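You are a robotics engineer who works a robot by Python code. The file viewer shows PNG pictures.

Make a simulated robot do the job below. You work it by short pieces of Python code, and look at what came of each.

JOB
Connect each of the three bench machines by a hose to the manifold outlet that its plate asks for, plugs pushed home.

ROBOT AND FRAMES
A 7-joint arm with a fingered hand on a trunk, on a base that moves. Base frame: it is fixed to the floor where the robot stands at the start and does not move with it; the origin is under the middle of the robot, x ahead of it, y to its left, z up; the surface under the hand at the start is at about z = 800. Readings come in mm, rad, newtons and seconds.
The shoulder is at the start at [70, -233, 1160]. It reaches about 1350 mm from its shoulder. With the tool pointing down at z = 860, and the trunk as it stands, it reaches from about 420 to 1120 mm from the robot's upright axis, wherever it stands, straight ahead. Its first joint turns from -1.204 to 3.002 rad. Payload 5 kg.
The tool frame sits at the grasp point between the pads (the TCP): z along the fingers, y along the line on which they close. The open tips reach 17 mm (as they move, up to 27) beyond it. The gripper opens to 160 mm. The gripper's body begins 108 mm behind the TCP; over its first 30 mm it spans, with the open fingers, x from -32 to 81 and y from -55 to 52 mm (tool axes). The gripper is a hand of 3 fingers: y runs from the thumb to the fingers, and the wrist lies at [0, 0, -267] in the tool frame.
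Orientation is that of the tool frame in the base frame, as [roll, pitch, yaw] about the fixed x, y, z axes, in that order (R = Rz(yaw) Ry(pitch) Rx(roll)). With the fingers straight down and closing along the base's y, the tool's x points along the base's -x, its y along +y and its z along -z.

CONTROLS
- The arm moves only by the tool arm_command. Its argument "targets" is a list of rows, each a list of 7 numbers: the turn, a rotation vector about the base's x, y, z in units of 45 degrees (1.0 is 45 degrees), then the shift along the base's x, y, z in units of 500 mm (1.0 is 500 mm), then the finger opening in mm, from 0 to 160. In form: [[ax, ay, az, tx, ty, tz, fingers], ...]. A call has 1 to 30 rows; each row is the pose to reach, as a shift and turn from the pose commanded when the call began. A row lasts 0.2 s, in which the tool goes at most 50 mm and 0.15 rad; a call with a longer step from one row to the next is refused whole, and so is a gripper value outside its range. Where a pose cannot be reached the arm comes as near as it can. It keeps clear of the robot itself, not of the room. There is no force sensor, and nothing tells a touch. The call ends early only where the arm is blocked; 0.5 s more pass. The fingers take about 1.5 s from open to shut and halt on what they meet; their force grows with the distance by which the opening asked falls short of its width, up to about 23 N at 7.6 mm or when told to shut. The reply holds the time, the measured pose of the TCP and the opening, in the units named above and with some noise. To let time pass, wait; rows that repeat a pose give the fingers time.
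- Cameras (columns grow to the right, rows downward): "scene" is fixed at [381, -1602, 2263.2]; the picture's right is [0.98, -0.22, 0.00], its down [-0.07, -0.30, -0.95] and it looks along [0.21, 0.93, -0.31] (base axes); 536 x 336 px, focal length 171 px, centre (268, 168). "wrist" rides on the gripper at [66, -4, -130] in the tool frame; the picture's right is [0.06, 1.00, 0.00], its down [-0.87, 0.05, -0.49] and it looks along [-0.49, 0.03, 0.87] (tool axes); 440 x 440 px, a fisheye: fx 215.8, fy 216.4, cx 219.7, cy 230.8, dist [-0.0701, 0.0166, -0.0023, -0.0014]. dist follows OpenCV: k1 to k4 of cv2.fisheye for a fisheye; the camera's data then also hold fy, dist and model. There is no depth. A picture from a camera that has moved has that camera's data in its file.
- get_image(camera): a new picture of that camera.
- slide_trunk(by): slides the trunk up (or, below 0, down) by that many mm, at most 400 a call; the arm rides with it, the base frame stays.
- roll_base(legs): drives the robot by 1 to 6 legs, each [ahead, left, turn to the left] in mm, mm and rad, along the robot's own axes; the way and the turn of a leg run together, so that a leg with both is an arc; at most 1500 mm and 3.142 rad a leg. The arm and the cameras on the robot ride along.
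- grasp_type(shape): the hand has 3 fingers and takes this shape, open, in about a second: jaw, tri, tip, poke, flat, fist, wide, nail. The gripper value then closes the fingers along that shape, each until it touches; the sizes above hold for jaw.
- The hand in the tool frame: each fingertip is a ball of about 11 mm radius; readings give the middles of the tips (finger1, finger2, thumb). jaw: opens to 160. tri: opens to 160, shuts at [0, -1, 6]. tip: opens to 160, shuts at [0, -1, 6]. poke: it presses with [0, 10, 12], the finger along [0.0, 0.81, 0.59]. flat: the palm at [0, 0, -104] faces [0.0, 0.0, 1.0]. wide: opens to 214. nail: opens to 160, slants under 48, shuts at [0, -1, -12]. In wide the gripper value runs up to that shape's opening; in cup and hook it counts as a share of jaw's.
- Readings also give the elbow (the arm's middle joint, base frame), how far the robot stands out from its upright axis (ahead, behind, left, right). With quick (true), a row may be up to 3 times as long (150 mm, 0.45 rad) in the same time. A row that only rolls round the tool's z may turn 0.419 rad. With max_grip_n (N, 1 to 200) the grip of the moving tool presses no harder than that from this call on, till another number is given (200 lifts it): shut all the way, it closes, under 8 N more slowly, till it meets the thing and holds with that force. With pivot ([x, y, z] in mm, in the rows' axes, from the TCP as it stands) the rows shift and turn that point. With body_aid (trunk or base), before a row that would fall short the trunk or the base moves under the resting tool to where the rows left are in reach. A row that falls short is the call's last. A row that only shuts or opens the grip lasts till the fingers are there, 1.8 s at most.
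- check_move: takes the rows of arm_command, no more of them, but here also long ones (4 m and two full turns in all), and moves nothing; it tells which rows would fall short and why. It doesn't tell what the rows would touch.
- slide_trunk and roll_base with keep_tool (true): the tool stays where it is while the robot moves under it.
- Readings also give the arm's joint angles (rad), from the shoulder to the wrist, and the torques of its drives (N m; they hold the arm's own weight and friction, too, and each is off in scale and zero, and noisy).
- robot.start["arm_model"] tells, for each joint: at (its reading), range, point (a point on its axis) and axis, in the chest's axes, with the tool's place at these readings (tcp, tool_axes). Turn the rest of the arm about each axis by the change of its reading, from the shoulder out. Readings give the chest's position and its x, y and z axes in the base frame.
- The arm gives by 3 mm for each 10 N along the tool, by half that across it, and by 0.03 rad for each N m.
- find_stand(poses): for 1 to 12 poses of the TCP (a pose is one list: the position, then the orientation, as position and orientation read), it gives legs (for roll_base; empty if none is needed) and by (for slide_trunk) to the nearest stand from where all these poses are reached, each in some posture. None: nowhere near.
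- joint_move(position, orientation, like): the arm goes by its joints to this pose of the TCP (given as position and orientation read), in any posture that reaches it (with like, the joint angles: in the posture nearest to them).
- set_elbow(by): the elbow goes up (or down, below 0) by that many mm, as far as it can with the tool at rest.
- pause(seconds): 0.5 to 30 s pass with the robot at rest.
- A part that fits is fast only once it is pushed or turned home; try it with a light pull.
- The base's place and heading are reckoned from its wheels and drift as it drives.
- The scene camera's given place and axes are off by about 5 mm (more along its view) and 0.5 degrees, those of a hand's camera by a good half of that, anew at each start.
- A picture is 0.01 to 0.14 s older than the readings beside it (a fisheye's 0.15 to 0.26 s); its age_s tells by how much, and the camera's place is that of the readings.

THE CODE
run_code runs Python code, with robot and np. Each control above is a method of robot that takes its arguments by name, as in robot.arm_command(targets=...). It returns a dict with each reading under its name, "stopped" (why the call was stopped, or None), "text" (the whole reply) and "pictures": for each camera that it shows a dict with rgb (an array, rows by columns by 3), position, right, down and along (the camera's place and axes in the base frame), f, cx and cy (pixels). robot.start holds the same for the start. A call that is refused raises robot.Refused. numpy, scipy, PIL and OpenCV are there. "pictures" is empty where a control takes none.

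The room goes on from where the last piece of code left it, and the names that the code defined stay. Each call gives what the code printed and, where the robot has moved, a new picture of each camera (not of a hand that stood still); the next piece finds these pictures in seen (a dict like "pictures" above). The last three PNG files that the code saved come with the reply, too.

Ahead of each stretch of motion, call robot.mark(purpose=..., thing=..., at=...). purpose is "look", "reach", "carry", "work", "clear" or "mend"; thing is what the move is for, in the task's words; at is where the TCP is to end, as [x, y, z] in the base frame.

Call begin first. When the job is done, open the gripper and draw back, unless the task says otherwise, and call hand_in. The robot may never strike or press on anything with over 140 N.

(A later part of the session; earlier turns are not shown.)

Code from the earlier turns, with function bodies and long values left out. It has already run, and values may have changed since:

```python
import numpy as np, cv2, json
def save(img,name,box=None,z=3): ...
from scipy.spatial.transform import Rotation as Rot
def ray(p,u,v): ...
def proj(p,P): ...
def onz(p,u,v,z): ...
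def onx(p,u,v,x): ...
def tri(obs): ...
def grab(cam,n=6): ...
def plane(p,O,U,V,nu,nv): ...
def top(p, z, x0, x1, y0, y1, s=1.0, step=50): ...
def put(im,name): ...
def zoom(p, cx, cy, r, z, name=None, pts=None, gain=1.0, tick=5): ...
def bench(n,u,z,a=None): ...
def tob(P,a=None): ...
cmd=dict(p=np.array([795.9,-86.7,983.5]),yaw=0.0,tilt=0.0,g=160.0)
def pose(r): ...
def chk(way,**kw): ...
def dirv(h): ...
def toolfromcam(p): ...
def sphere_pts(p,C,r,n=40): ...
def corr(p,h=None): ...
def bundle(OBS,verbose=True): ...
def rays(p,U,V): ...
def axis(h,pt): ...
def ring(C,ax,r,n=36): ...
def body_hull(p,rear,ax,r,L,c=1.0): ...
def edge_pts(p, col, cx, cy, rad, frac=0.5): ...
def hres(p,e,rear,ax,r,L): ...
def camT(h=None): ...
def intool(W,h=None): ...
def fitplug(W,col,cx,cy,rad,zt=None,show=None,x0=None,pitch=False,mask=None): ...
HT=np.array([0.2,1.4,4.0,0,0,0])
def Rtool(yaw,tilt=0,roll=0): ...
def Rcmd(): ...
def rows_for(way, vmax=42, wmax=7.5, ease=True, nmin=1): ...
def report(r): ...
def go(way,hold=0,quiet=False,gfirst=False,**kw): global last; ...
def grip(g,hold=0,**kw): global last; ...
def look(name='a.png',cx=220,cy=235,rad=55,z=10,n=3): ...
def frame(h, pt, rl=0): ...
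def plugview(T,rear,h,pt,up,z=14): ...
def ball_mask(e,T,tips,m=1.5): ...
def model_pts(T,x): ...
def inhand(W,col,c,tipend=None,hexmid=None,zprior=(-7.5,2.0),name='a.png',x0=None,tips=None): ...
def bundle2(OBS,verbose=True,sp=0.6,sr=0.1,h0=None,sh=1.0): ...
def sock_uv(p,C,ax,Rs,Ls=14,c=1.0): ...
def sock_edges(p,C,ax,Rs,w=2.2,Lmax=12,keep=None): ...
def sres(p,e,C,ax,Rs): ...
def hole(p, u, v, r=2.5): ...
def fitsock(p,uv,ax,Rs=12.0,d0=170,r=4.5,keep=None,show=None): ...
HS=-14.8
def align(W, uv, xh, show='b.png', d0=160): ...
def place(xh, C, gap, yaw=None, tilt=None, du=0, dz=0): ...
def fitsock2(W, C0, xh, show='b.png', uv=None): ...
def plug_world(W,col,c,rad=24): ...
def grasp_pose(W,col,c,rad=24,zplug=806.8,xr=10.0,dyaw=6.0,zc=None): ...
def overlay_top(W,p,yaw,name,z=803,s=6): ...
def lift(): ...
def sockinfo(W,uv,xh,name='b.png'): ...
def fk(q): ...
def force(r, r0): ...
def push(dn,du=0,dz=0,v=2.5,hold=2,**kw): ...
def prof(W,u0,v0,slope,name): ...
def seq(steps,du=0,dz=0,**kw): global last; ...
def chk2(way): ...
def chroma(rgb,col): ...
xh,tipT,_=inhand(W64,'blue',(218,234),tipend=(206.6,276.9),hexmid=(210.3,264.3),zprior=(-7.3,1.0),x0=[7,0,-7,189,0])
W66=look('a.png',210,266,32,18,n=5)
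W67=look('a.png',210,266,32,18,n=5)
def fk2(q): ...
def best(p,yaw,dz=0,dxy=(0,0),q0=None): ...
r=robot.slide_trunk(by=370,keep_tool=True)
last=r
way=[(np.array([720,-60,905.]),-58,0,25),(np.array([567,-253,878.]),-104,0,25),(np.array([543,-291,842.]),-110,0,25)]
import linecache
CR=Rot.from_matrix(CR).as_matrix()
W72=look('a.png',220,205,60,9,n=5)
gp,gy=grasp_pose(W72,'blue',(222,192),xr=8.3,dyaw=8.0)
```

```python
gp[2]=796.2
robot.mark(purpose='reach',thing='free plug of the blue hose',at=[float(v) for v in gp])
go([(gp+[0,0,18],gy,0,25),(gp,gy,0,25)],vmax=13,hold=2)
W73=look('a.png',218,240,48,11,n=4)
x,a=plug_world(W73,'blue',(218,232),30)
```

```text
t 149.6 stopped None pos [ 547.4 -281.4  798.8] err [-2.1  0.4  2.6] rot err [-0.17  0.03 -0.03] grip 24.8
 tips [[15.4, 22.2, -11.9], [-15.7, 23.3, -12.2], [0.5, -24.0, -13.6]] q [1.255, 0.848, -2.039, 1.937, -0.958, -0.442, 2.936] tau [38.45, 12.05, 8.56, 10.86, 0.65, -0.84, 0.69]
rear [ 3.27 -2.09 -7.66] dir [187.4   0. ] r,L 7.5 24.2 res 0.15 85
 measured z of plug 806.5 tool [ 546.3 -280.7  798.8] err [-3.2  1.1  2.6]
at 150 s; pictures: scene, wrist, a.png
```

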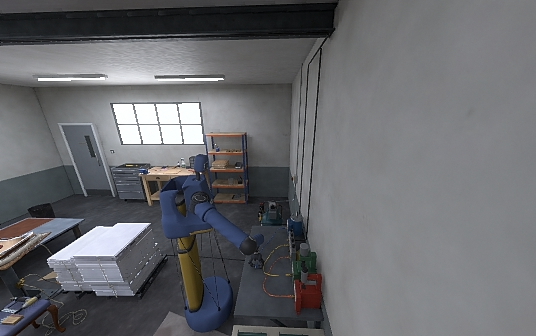

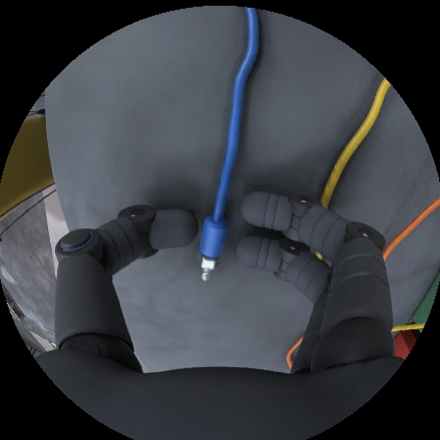

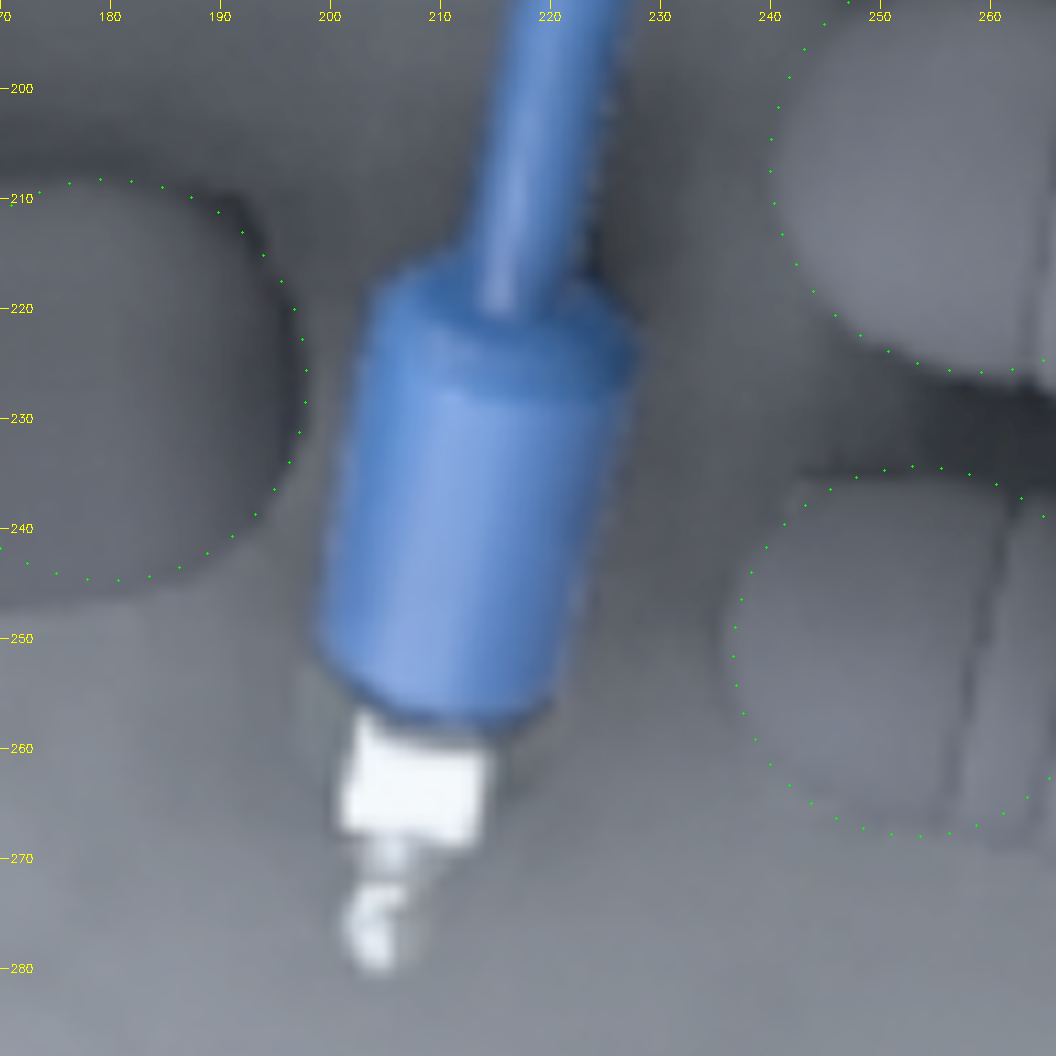

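```python
sh=Rcmd().apply([-3.8,-1.8,0])
go([(cmd['p']+sh,cmd['yaw'],0,25),(cmd['p']+sh+[0,0,-1.6],cmd['yaw'],0,25)],vmax=4.3,ease=False,hold=1)
W74=look('a.png',218,240,48,11,n=4)
x,a=plug_world(W74,'blue',(218,232),30)
```

```text
t 150.5 stopped None pos [ 543.6 -283.   798.1] err [-2.9  1.7  3.5] rot err [-0.19 -0.02 -0.03] grip 24.9
 tips [[15.1, 22.6, -12.6], [-15.7, 23.3, -12.2], [0.5, -24.0, -13.6]] q [1.253, 0.853, -2.04, 1.944, -0.956, -0.447, 2.934] tau [36.46, 12.65, 7.26, 11.06, 0.1, -0.91, 0.73]
rear [ 5.9   0.03 -7.44] dir [187.2   0. ] r,L 7.5 24.2 res 0.11 85
 measured z of plug 805.9 tool [ 543.1 -281.7  798.5] err [-3.4  3.   3.9]
at 151 s; pictures: scene, wrist, a.png
```

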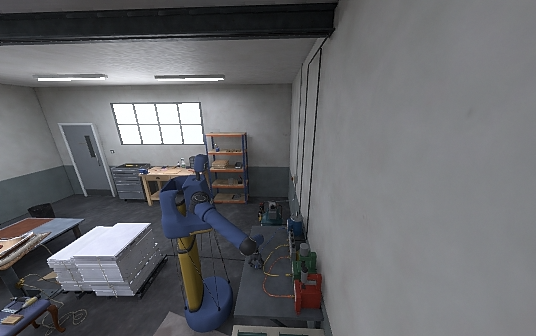

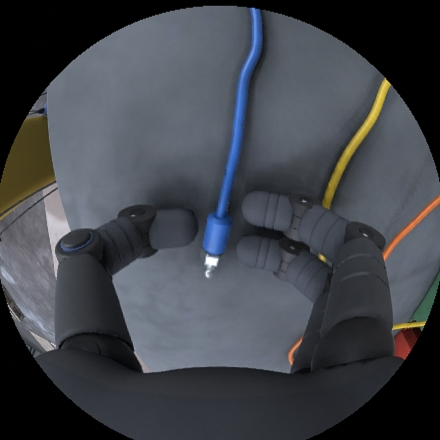

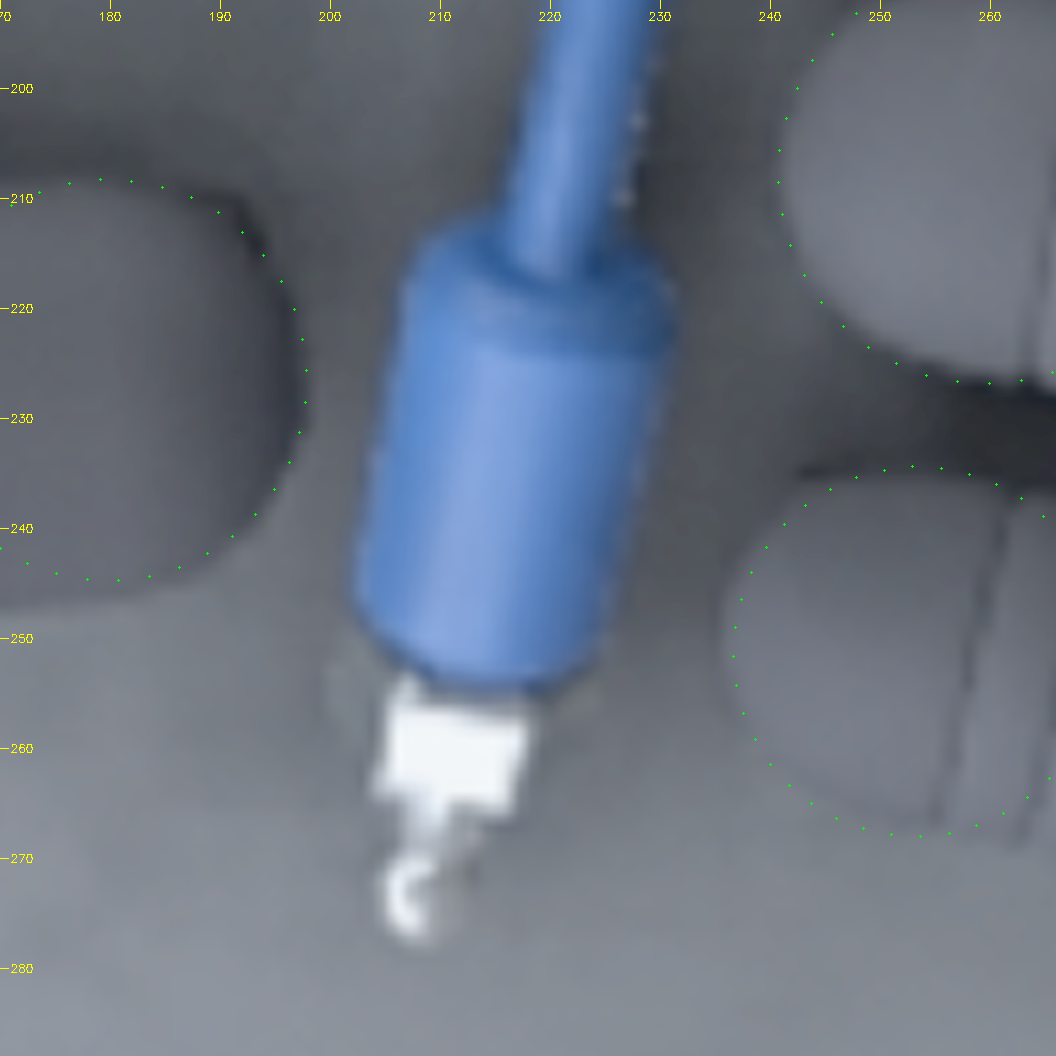

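```python
go([(cmd['p']+Rcmd().apply([-0.6,0,0])+[0,0,-0.4],cmd['yaw'],0,0)],nmin=1,hold=6,max_grip_n=12)
W75=look('a.png',218,240,48,11,n=4)
```

```text
t 152.4 stopped None pos [ 544.7 -284.8  798.6] err [-1.5  0.5  4.4] rot err [-0.28  0.07 -0.03] grip 8.6
 tips [[14.9, 11.7, -12.3], [-15.0, 14.0, -12.1], [-0.2, -16.1, -14.2]] q [1.251, 0.853, -2.039, 1.941, -0.956, -0.445, 2.932] tau [36.33, 10.64, 7.86, 11.92, 0.37, -0.6, 0.77]
at 152 s; pictures: scene, wrist, a.png
```

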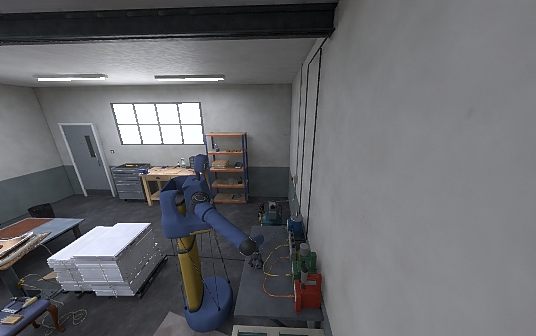

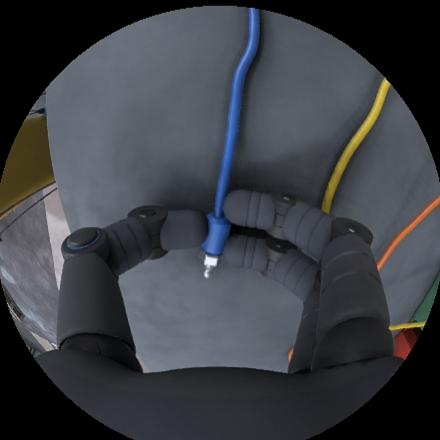

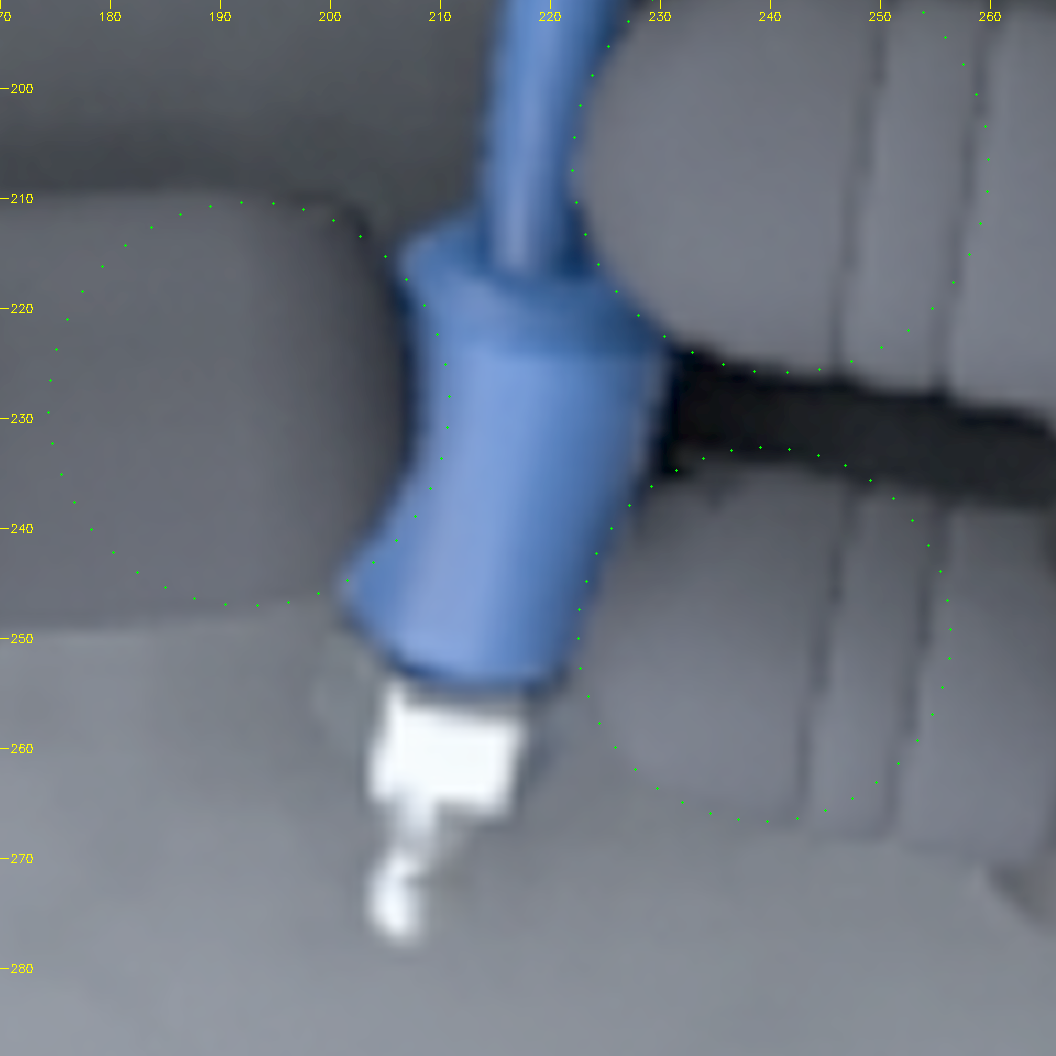

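```python
M3=bench(926.5,25.0,856.5)
yw=HS+9.0
pre=M3-14*dirv(HS)-Rtool(yw).apply([-41.8,-6.8,-7.3]); print(pre,tob(pre))
robot.mark(purpose='carry',thing='blue hose plug to the 2 bar DRY outlet',at=[float(v) for v in pre])
g=lift()
print(g)
way=[(np.array([585,-262,858.]),-92,0,0),(np.array([690,-215,868.]),-45,0,0),(pre+bench(-55,0,8,HS),yw-3,0,0),(pre,yw,0,0)]
ok=chk2(way)
W76=look('a.png',218,240,48,11,n=2)
```

```text
[ 846.96639594 -201.08211698  849.2       ] [870.15059734  24.98062384 849.2       ]
t 153.7 stopped None pos [ 545.7 -284.2  817.3] err [-0.5  1.1  1.1] rot err [-0.27  0.26  0.03] grip 6.8
 tips [[14.9, 11.7, -12.3], [-14.4, 13.7, -10.7], [0.7, -16.8, -12.4]] q [1.285, 0.866, -2.039, 1.976, -0.986, -0.433, 2.96] tau [39.37, 10.25, 10.3, 10.5, 0.43, -0.83, 0.66]
6.8
every row is in reach
fingertips at the last pose, as now bent (base frame): [[830.0, -187.0, 862.0], [860.0, -188.0, 861.0], [842.0, -218.0, 863.0]]
at 154 s; pictures: scene, wrist, a.png
```

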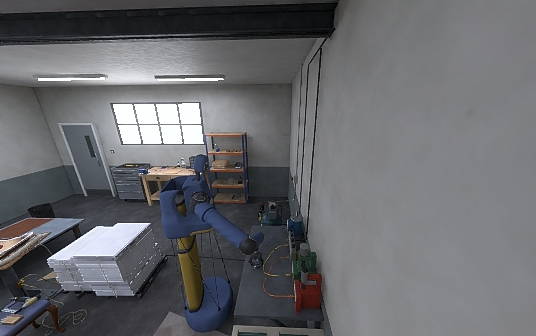

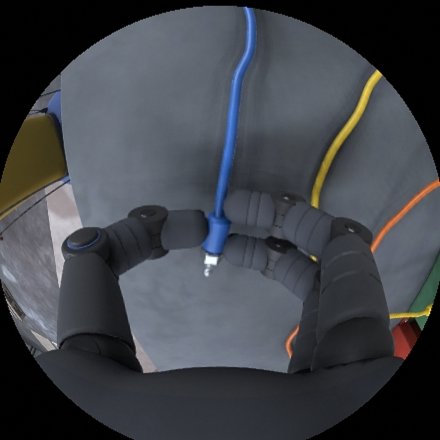

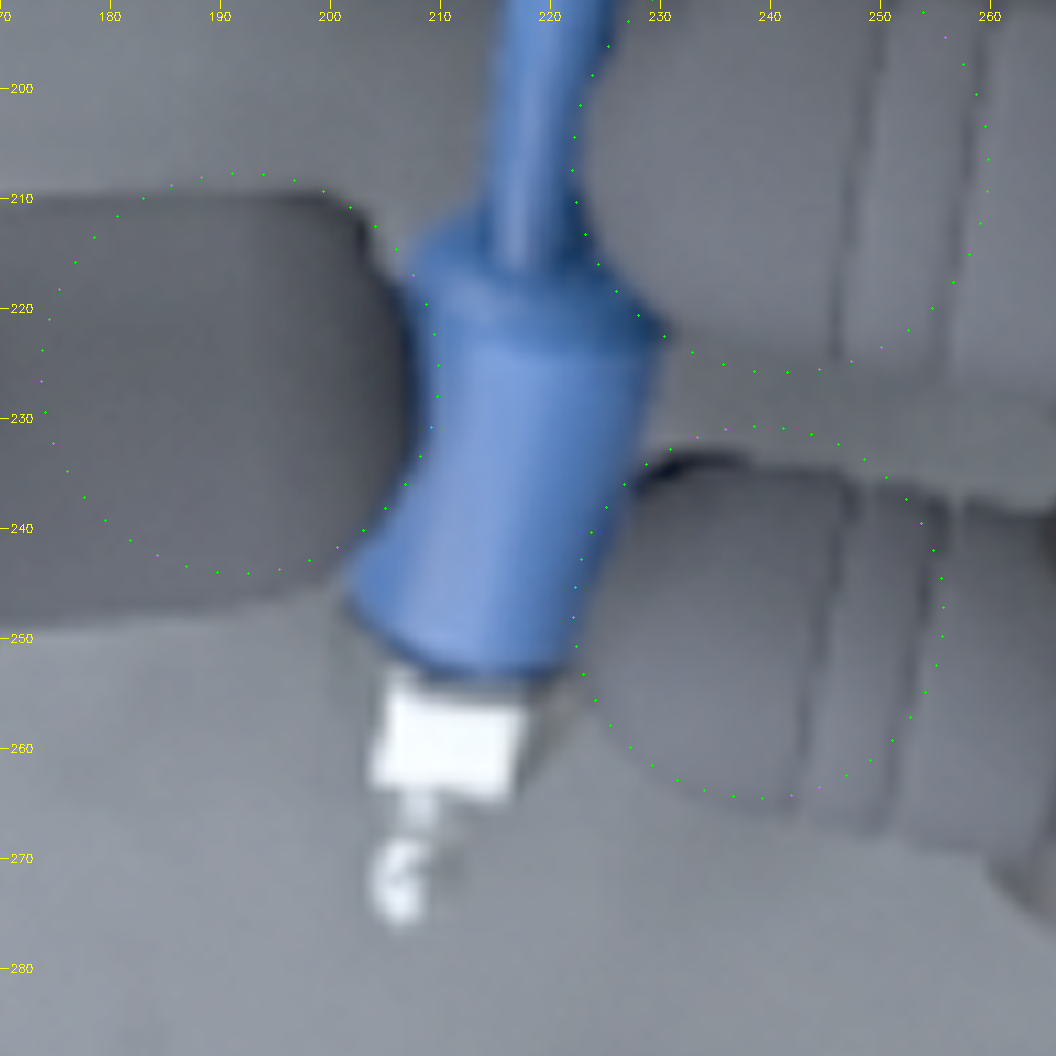

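```python
go(way,vmax=22,wmax=7,hold=2)
W77=look('a.png',215,255,55,11,n=5)
im=W77['rgb'][::-1,::-1]; put(cv2.resize(np.ascontiguousarray(im[40:260,60:380]).astype(np.uint8),None,fx=3.5,fy=3.5,interpolation=cv2.INTER_CUBIC),'b.png')
```

```text
t 158.9 stopped None pos [ 842.3 -200.   850. ] err [-4.7  1.1  0.8] rot err [-0.05 -0.11  0.15] grip 5.4
 tips [[14.6, 12.0, -11.4], [-14.4, 13.7, -10.7], [0.7, -16.8, -12.4]] q [1.503, 0.44, -2.196, 1.361, -0.911, 0.054, 1.063] tau [59.57, 3.38, 10.96, -1.52, 0.57, -0.9, 0.79]
at 159 s; pictures: scene, wrist, a.png, b.png
```

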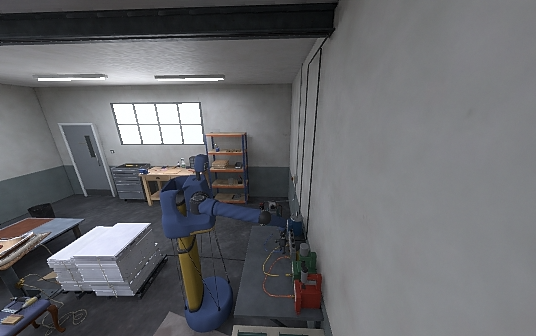

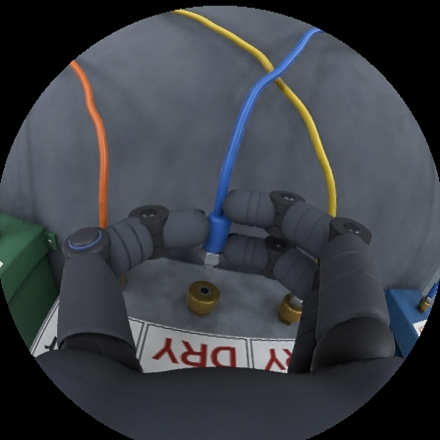

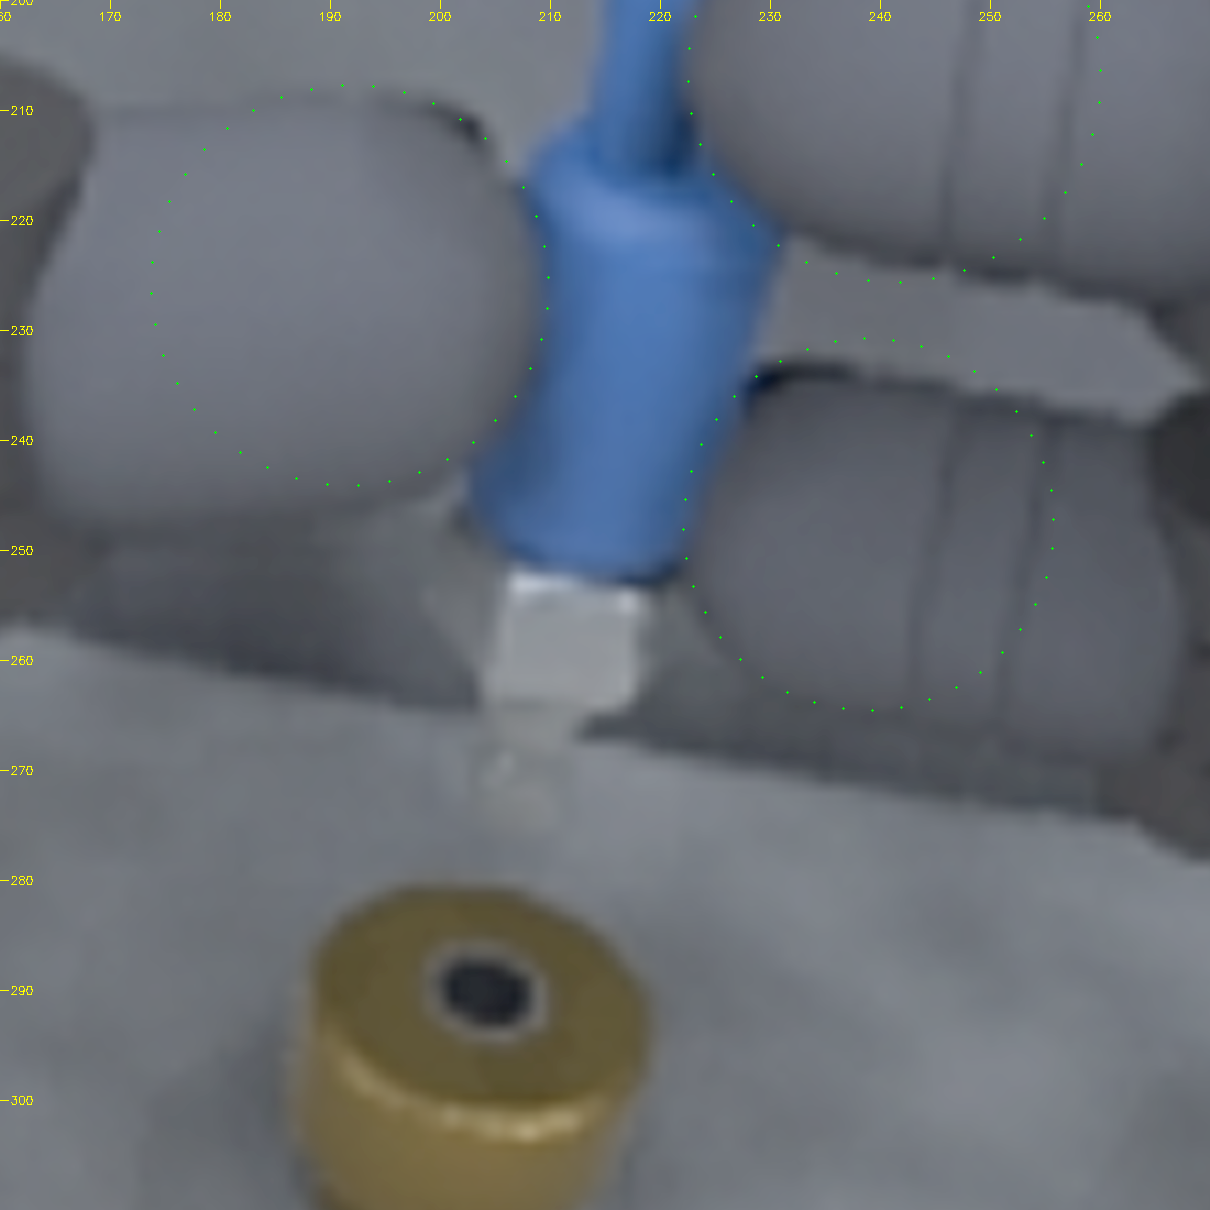

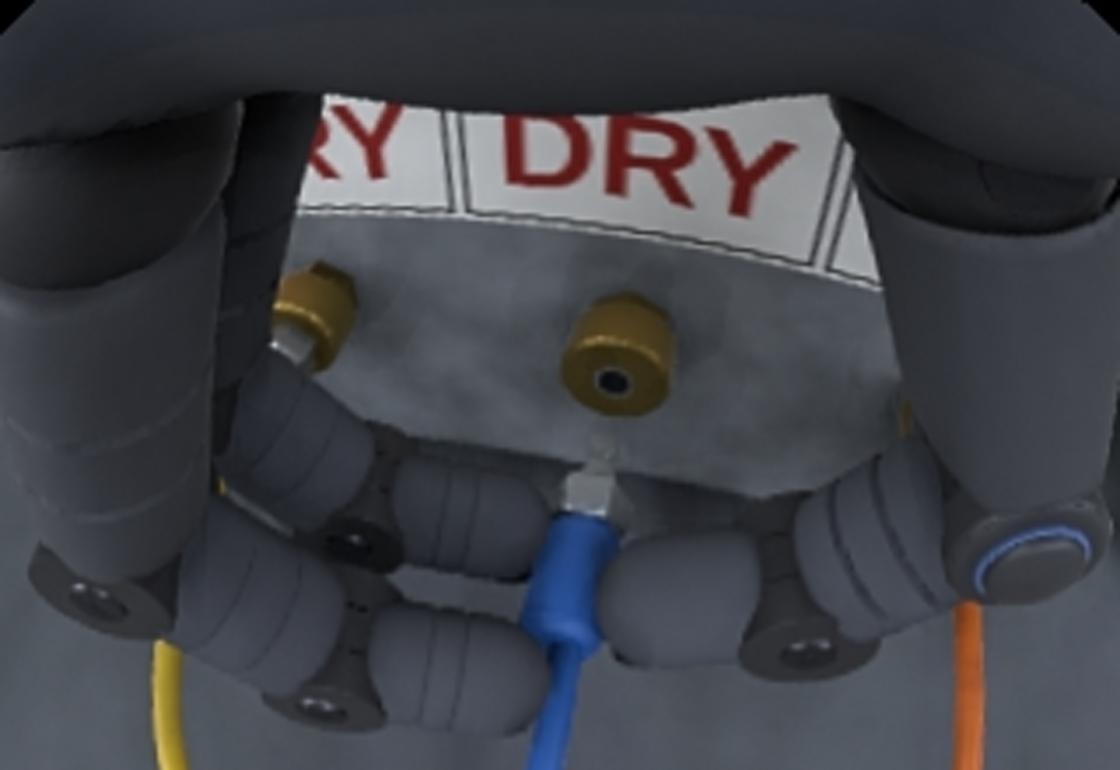

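```python
W77=grab('wrist',12)
def enh(W,cx,cy,rad,z,lo,hi):
    V=dict(W); V['rgb']=np.clip((W['rgb'].astype(float)-lo)/(hi-lo)*255,0,255).astype(np.uint8); return zoom(V,cx,cy,rad,z,None,gain=1.0)
print(W77['rgb'][266:280,202:214].mean(2).round(0))
put(np.hstack([enh(W77,210,266,16,18,60,125),enh(W66,210,266,16,18,40,125)]),'c.png')
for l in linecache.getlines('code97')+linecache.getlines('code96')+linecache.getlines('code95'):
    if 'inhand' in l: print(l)
print(xh,model_pts(intool(W77,HT),xh))
```

```text
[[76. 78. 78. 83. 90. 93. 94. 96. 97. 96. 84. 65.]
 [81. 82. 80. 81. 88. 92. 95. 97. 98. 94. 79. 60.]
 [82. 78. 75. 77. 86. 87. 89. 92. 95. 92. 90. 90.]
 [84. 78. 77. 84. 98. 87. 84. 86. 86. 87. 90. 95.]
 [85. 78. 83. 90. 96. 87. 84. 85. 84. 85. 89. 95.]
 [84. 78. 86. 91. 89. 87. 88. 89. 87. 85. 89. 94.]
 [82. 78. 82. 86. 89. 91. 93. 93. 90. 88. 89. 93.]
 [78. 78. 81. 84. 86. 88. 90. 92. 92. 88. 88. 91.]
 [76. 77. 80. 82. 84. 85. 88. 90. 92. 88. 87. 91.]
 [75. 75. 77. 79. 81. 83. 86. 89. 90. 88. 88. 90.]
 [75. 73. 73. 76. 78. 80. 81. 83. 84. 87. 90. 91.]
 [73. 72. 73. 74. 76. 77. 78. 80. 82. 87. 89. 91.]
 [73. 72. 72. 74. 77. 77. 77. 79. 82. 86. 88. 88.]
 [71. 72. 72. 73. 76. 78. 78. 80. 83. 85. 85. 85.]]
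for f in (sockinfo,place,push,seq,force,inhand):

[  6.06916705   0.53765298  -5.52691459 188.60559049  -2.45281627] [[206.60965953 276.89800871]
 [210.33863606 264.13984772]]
at 159 s; pictures: c.png
```

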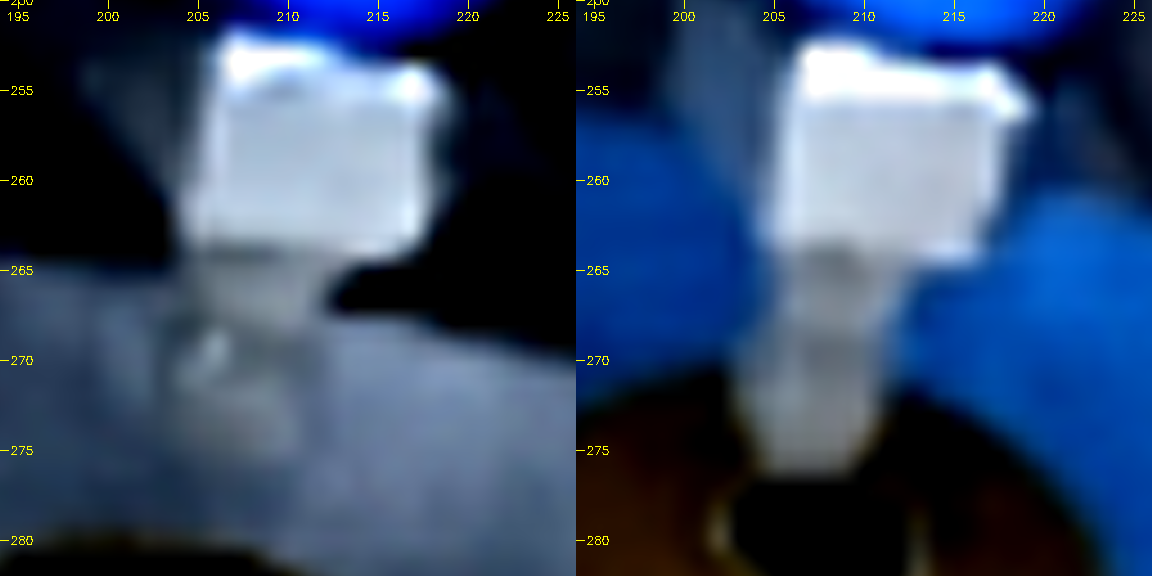

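```python
xh_prev=xh.copy()
xh,tipT,_=inhand(W77,'blue',(218,234),tipend=(206.9,276.6),hexmid=(210.6,263.9),zprior=(-7.3,1.0),x0=[7,0,-7,189,0])
o,d,Dd=sockinfo(W77,(204.2,290.3),xh)
```

```text
rear [ 5.8  0.3 -4.8] dir,pitch(+ = tip down) [188.1  -2.4] sd [0.7 0.1 1.1 0.3 0.8] tip [-42.2  -6.5  -6.8] n 31 res 0.32 [[206.9, 276.6], [210.4, 263.8]]
uv [204.16 290.21] size D 169.8 res 0.12 err [-6.7 -0.5  0.1]
166.8 tip-sock [-13.7  -0.4  -3.2] cmd coords [926.5  25.7 859.2] meas coords [919.8  25.5 859.5]
169.8 tip-sock [-15.8  -0.7  -1.1] cmd coords [928.6  26.  857.1] meas coords [921.9  25.8 857.4]
172.8 tip-sock [-17.9  -0.9   1. ] cmd coords [930.8  26.2 855. ] meas coords [924.   26.  855.3]
at 159 s; pictures: a.png, b.png
```

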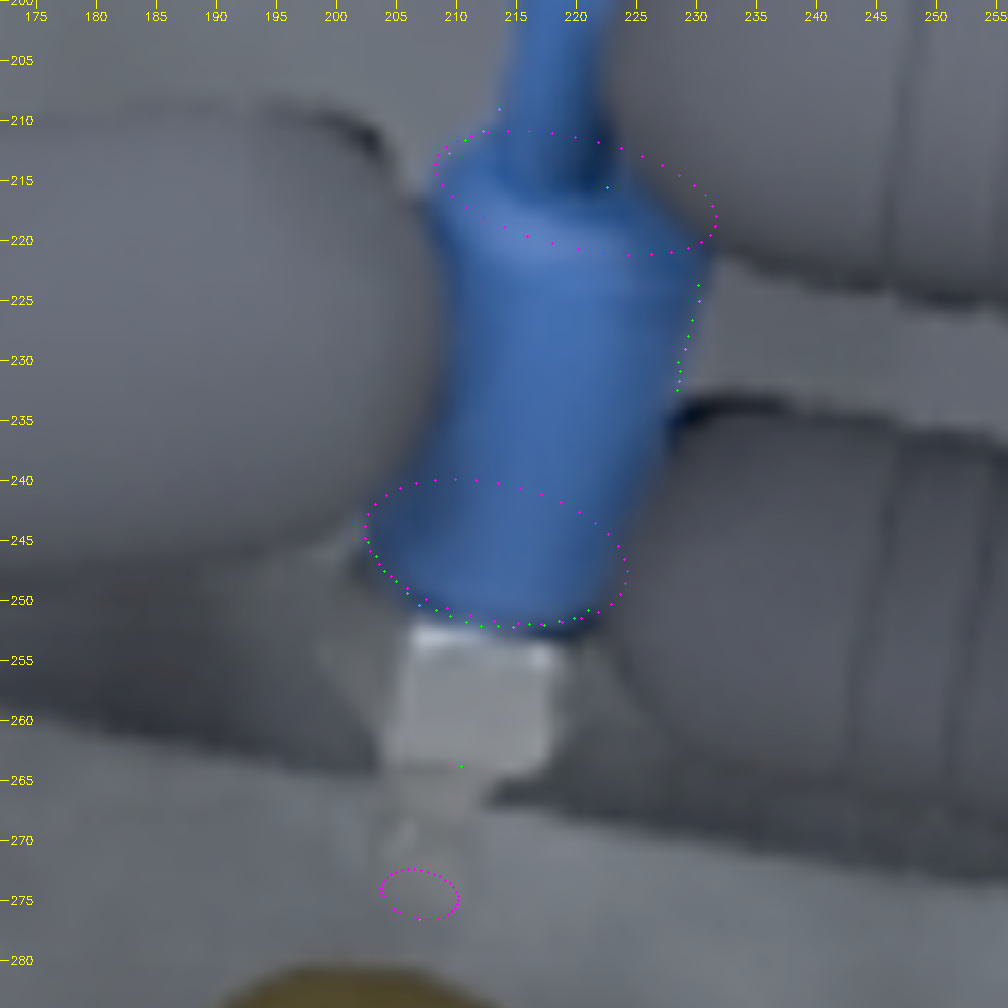

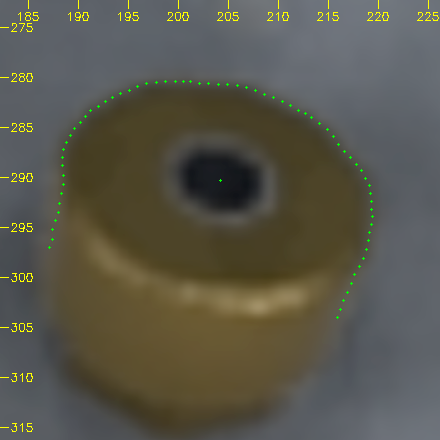

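```python
w=place(xh,o+d*169.8,2.0,yaw=HS+8.4,tilt=-1.0)
print(w,tob(w[0]-cmd['p'],HS))
robot.mark(purpose='work',thing='blue hose plug into the 2 bar DRY outlet',at=[float(v) for v in w[0]+bench(18,0,0,HS)])
go([w],vmax=5,ease=False,hold=2); r_free=last
W78=look('a.png',210,266,32,18,n=6)
```

```text
(array([ 860.47395426, -203.52349191,  851.01532809]), -6.4, -1.0, np.float64(0.0)) [13.68306218  1.09007009  1.81532809]
t 160.0 stopped None pos [ 856.1 -203.4  852.7] err [-4.4  0.1  1.7] rot err [ 0.03 -0.03  0.23] grip 5.4
 tips [[14.6, 12.0, -11.4], [-14.4, 13.7, -10.7], [0.7, -16.8, -12.4]] q [1.499, 0.424, -2.189, 1.307, -0.927, 0.101, 1.042] tau [61.24, 3.23, 11.35, 0.1, 0.41, -0.82, 0.73]
at 160 s; pictures: scene, wrist, a.png
```

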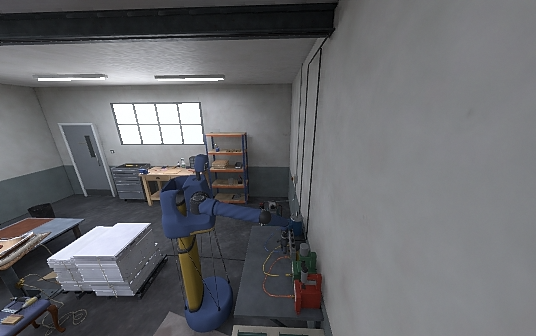

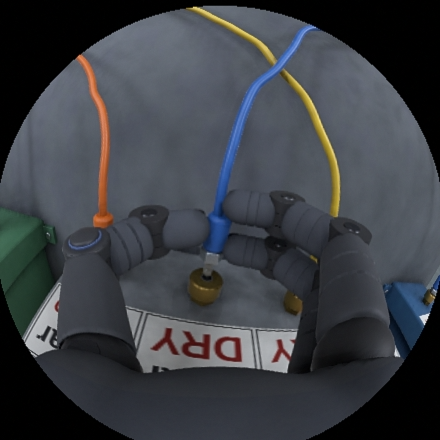

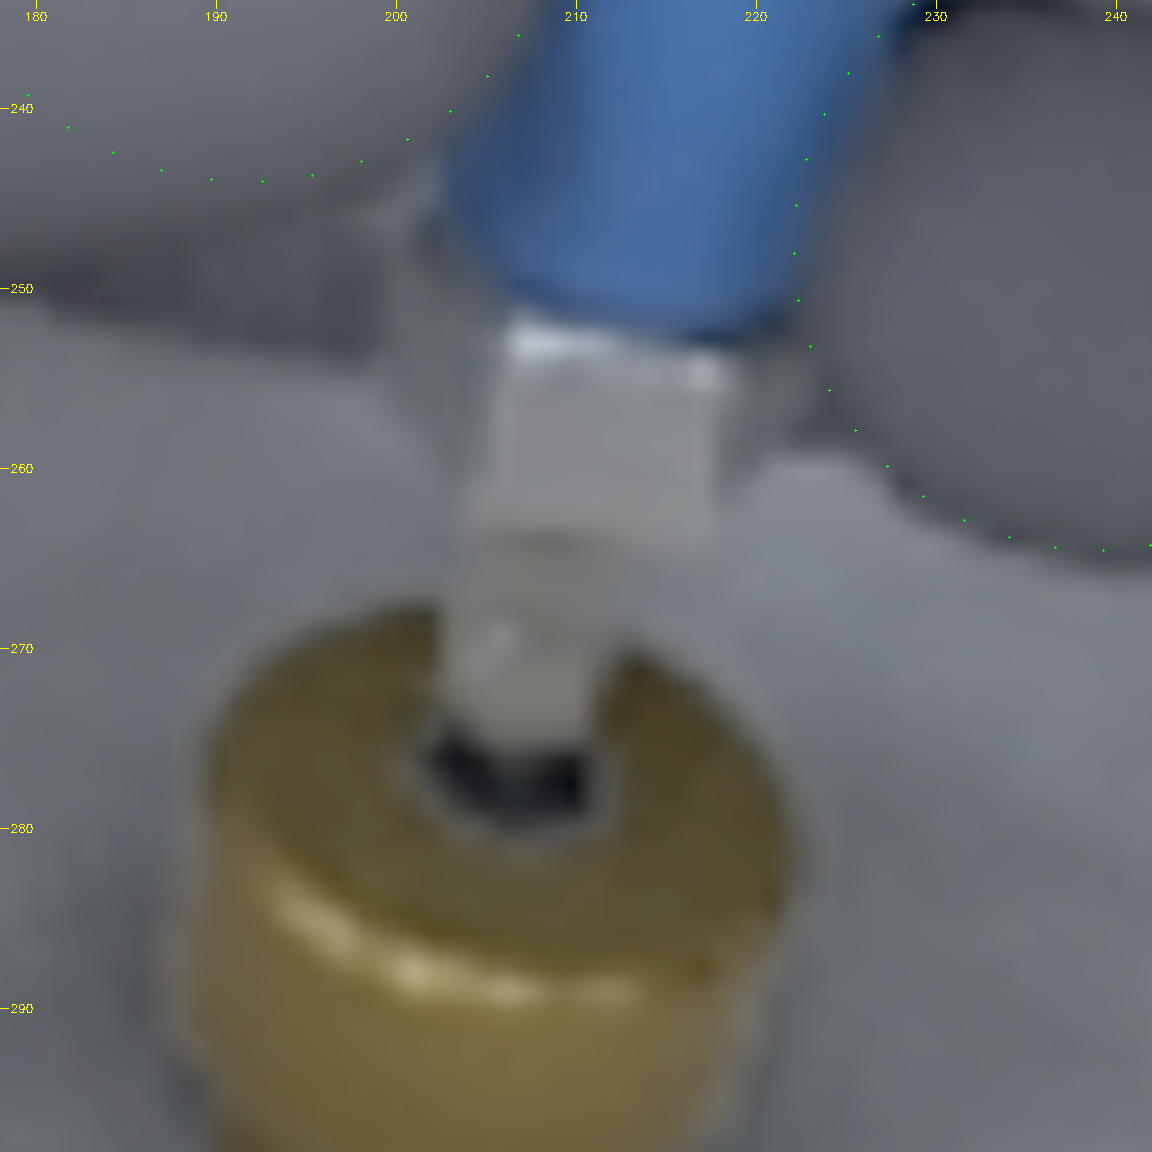

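```python
o,d,Dd=sockinfo(W78,(206.3,277.3),xh)
put(np.hstack([enh(W78,208,274,19,15,20,125),enh(W67,208,274,19,15,20,125)]),'c.png')
```

```text
uv [206.56 277.61] size D 160.5 res 0.13 err [-5.8 -1.1  1. ]
157.5 tip-sock [-0.3  0.1 -3.2] cmd coords [926.9  25.8 860.3] meas coords [921.1  25.  861.3]
160.5 tip-sock [-2.2 -0.1 -1. ] cmd coords [928.9  26.1 858.1] meas coords [923.   25.2 859.1]
163.5 tip-sock [-4.2 -0.3  1.3] cmd coords [930.8  26.3 855.8] meas coords [925.   25.5 856.8]
at 160 s; pictures: b.png, c.png
```

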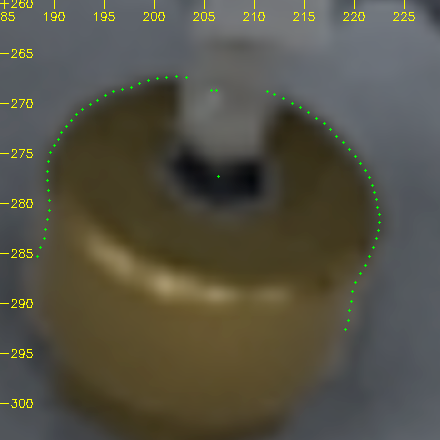

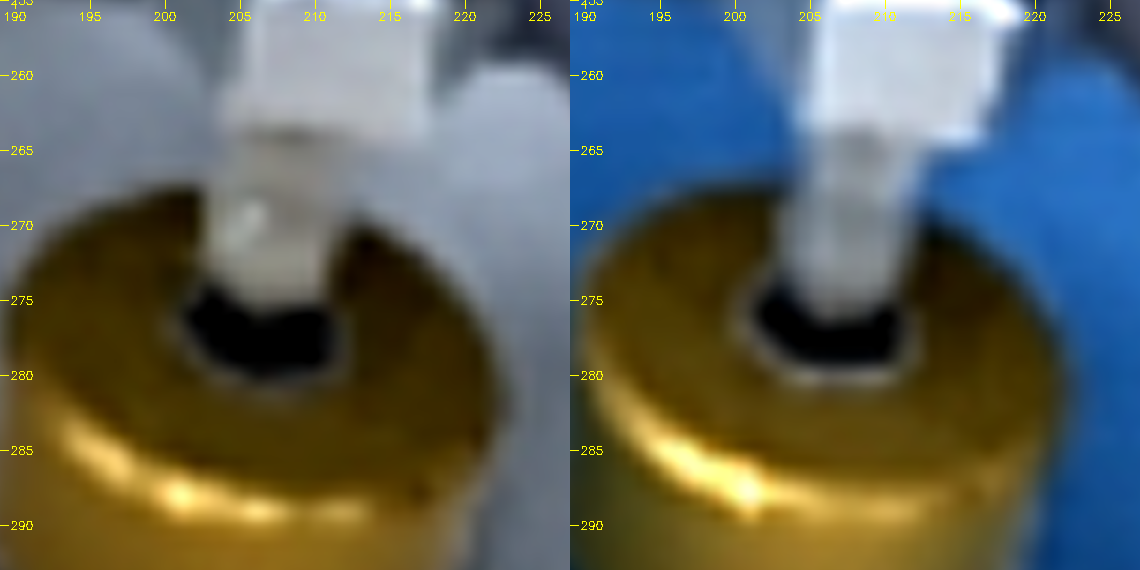

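```python
F=seq([1.5,3.5,6,6,6],du=0,dz=1.0)
cmd_chk=cmd['p'].copy()
W79=look('a.png',210,262,32,18,n=5)
```

```text
t 161.1 stopped None pos [ 861.  -204.2  852.5] err [-5.3  0.9  0.5] rot err [ 0.03 -0.03  0.23] grip 5.4
 tips [[14.6, 12.0, -11.4], [-14.4, 13.7, -10.7], [0.7, -16.8, -12.4]] q [1.497, 0.419, -2.189, 1.29, -0.929, 0.11, 1.033] tau [62.15, 3.77, 10.88, -3.89, 0.89, -1.65, 0.71]
 force (n,u,z) [ 3.8 -0.1 -1.5]
at 161 s; pictures: scene, wrist, a.png
```

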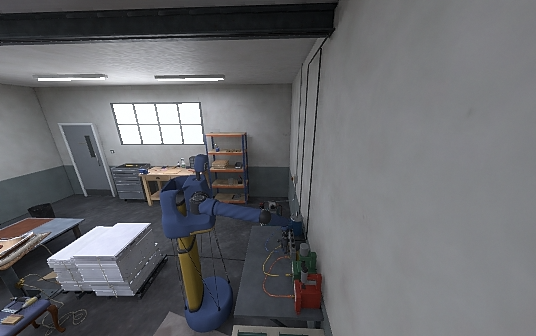

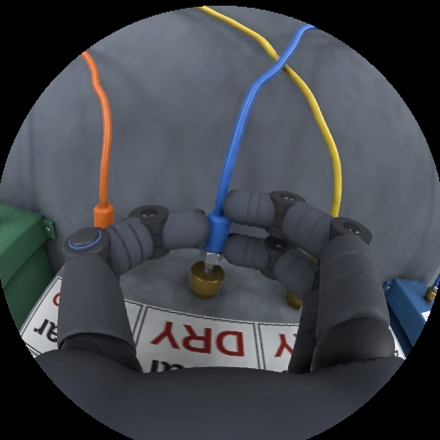

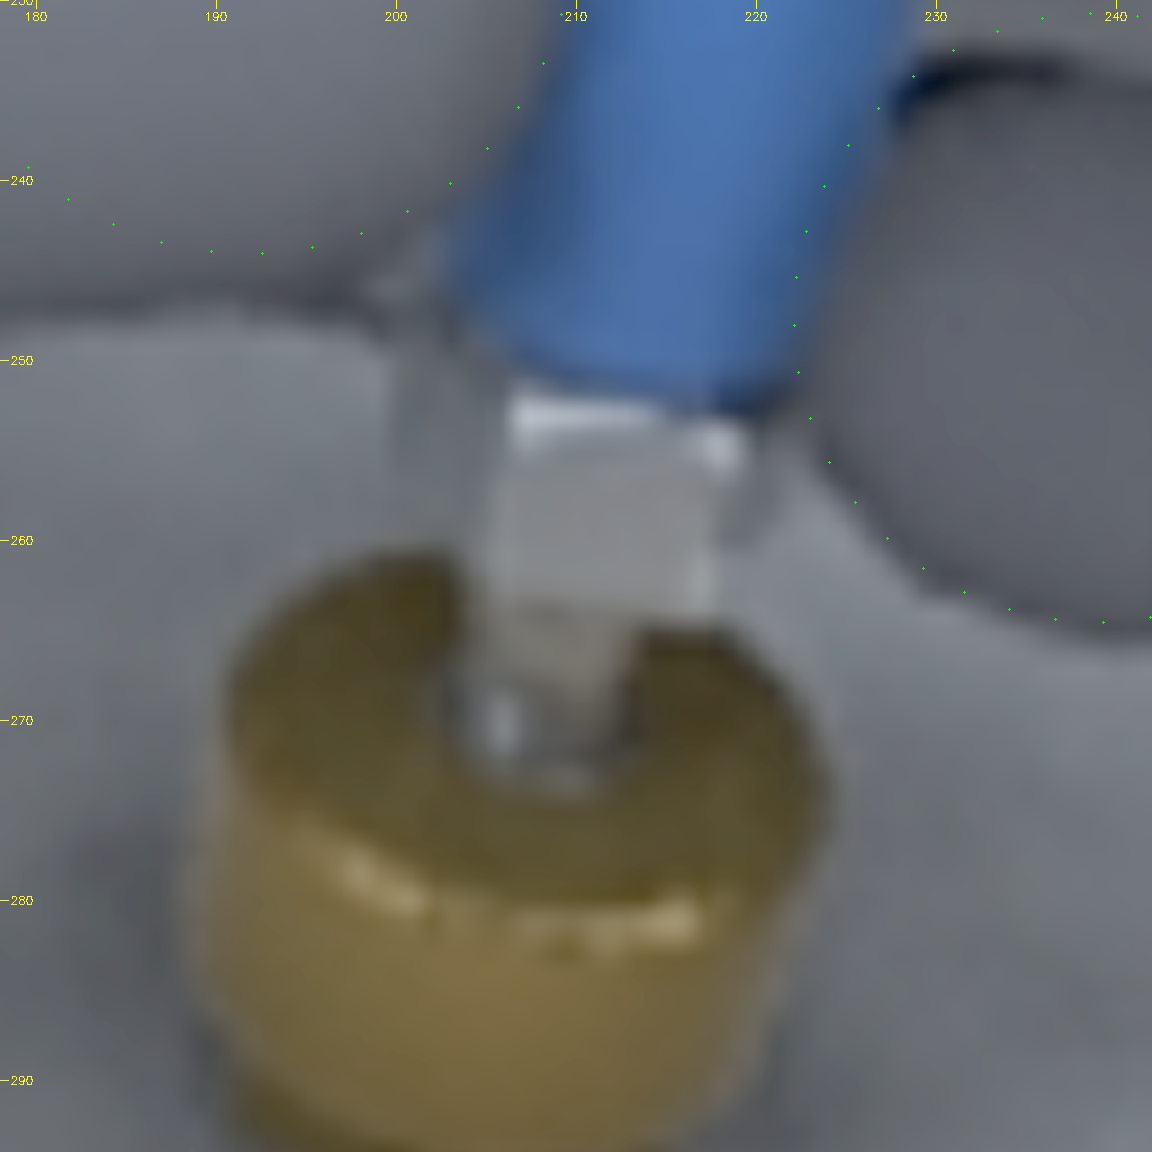

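```python
F=seq([1.5,3,5,8,11,14,16.5,18.5,20,20,20],du=0.3,max_grip_n=20)
W80=look('a.png',210,258,32,18,n=5)
```

```text
t 163.4 stopped None pos [ 874.  -207.   851.6] err [-11.7   2.9  -0.4] rot err [-0.25  0.12  0.13] grip 4.8
 tips [[14.8, 11.6, -10.9], [-14.7, 12.8, -11.0], [0.2, -16.3, -13.5]] q [1.489, 0.403, -2.187, 1.241, -0.934, 0.131, 1.011] tau [76.95, 11.5, 13.67, -21.54, 3.58, -5.43, 0.81]
 force (n,u,z) [21.5  0.2  4.8]
at 163 s; pictures: scene, wrist, a.png
```

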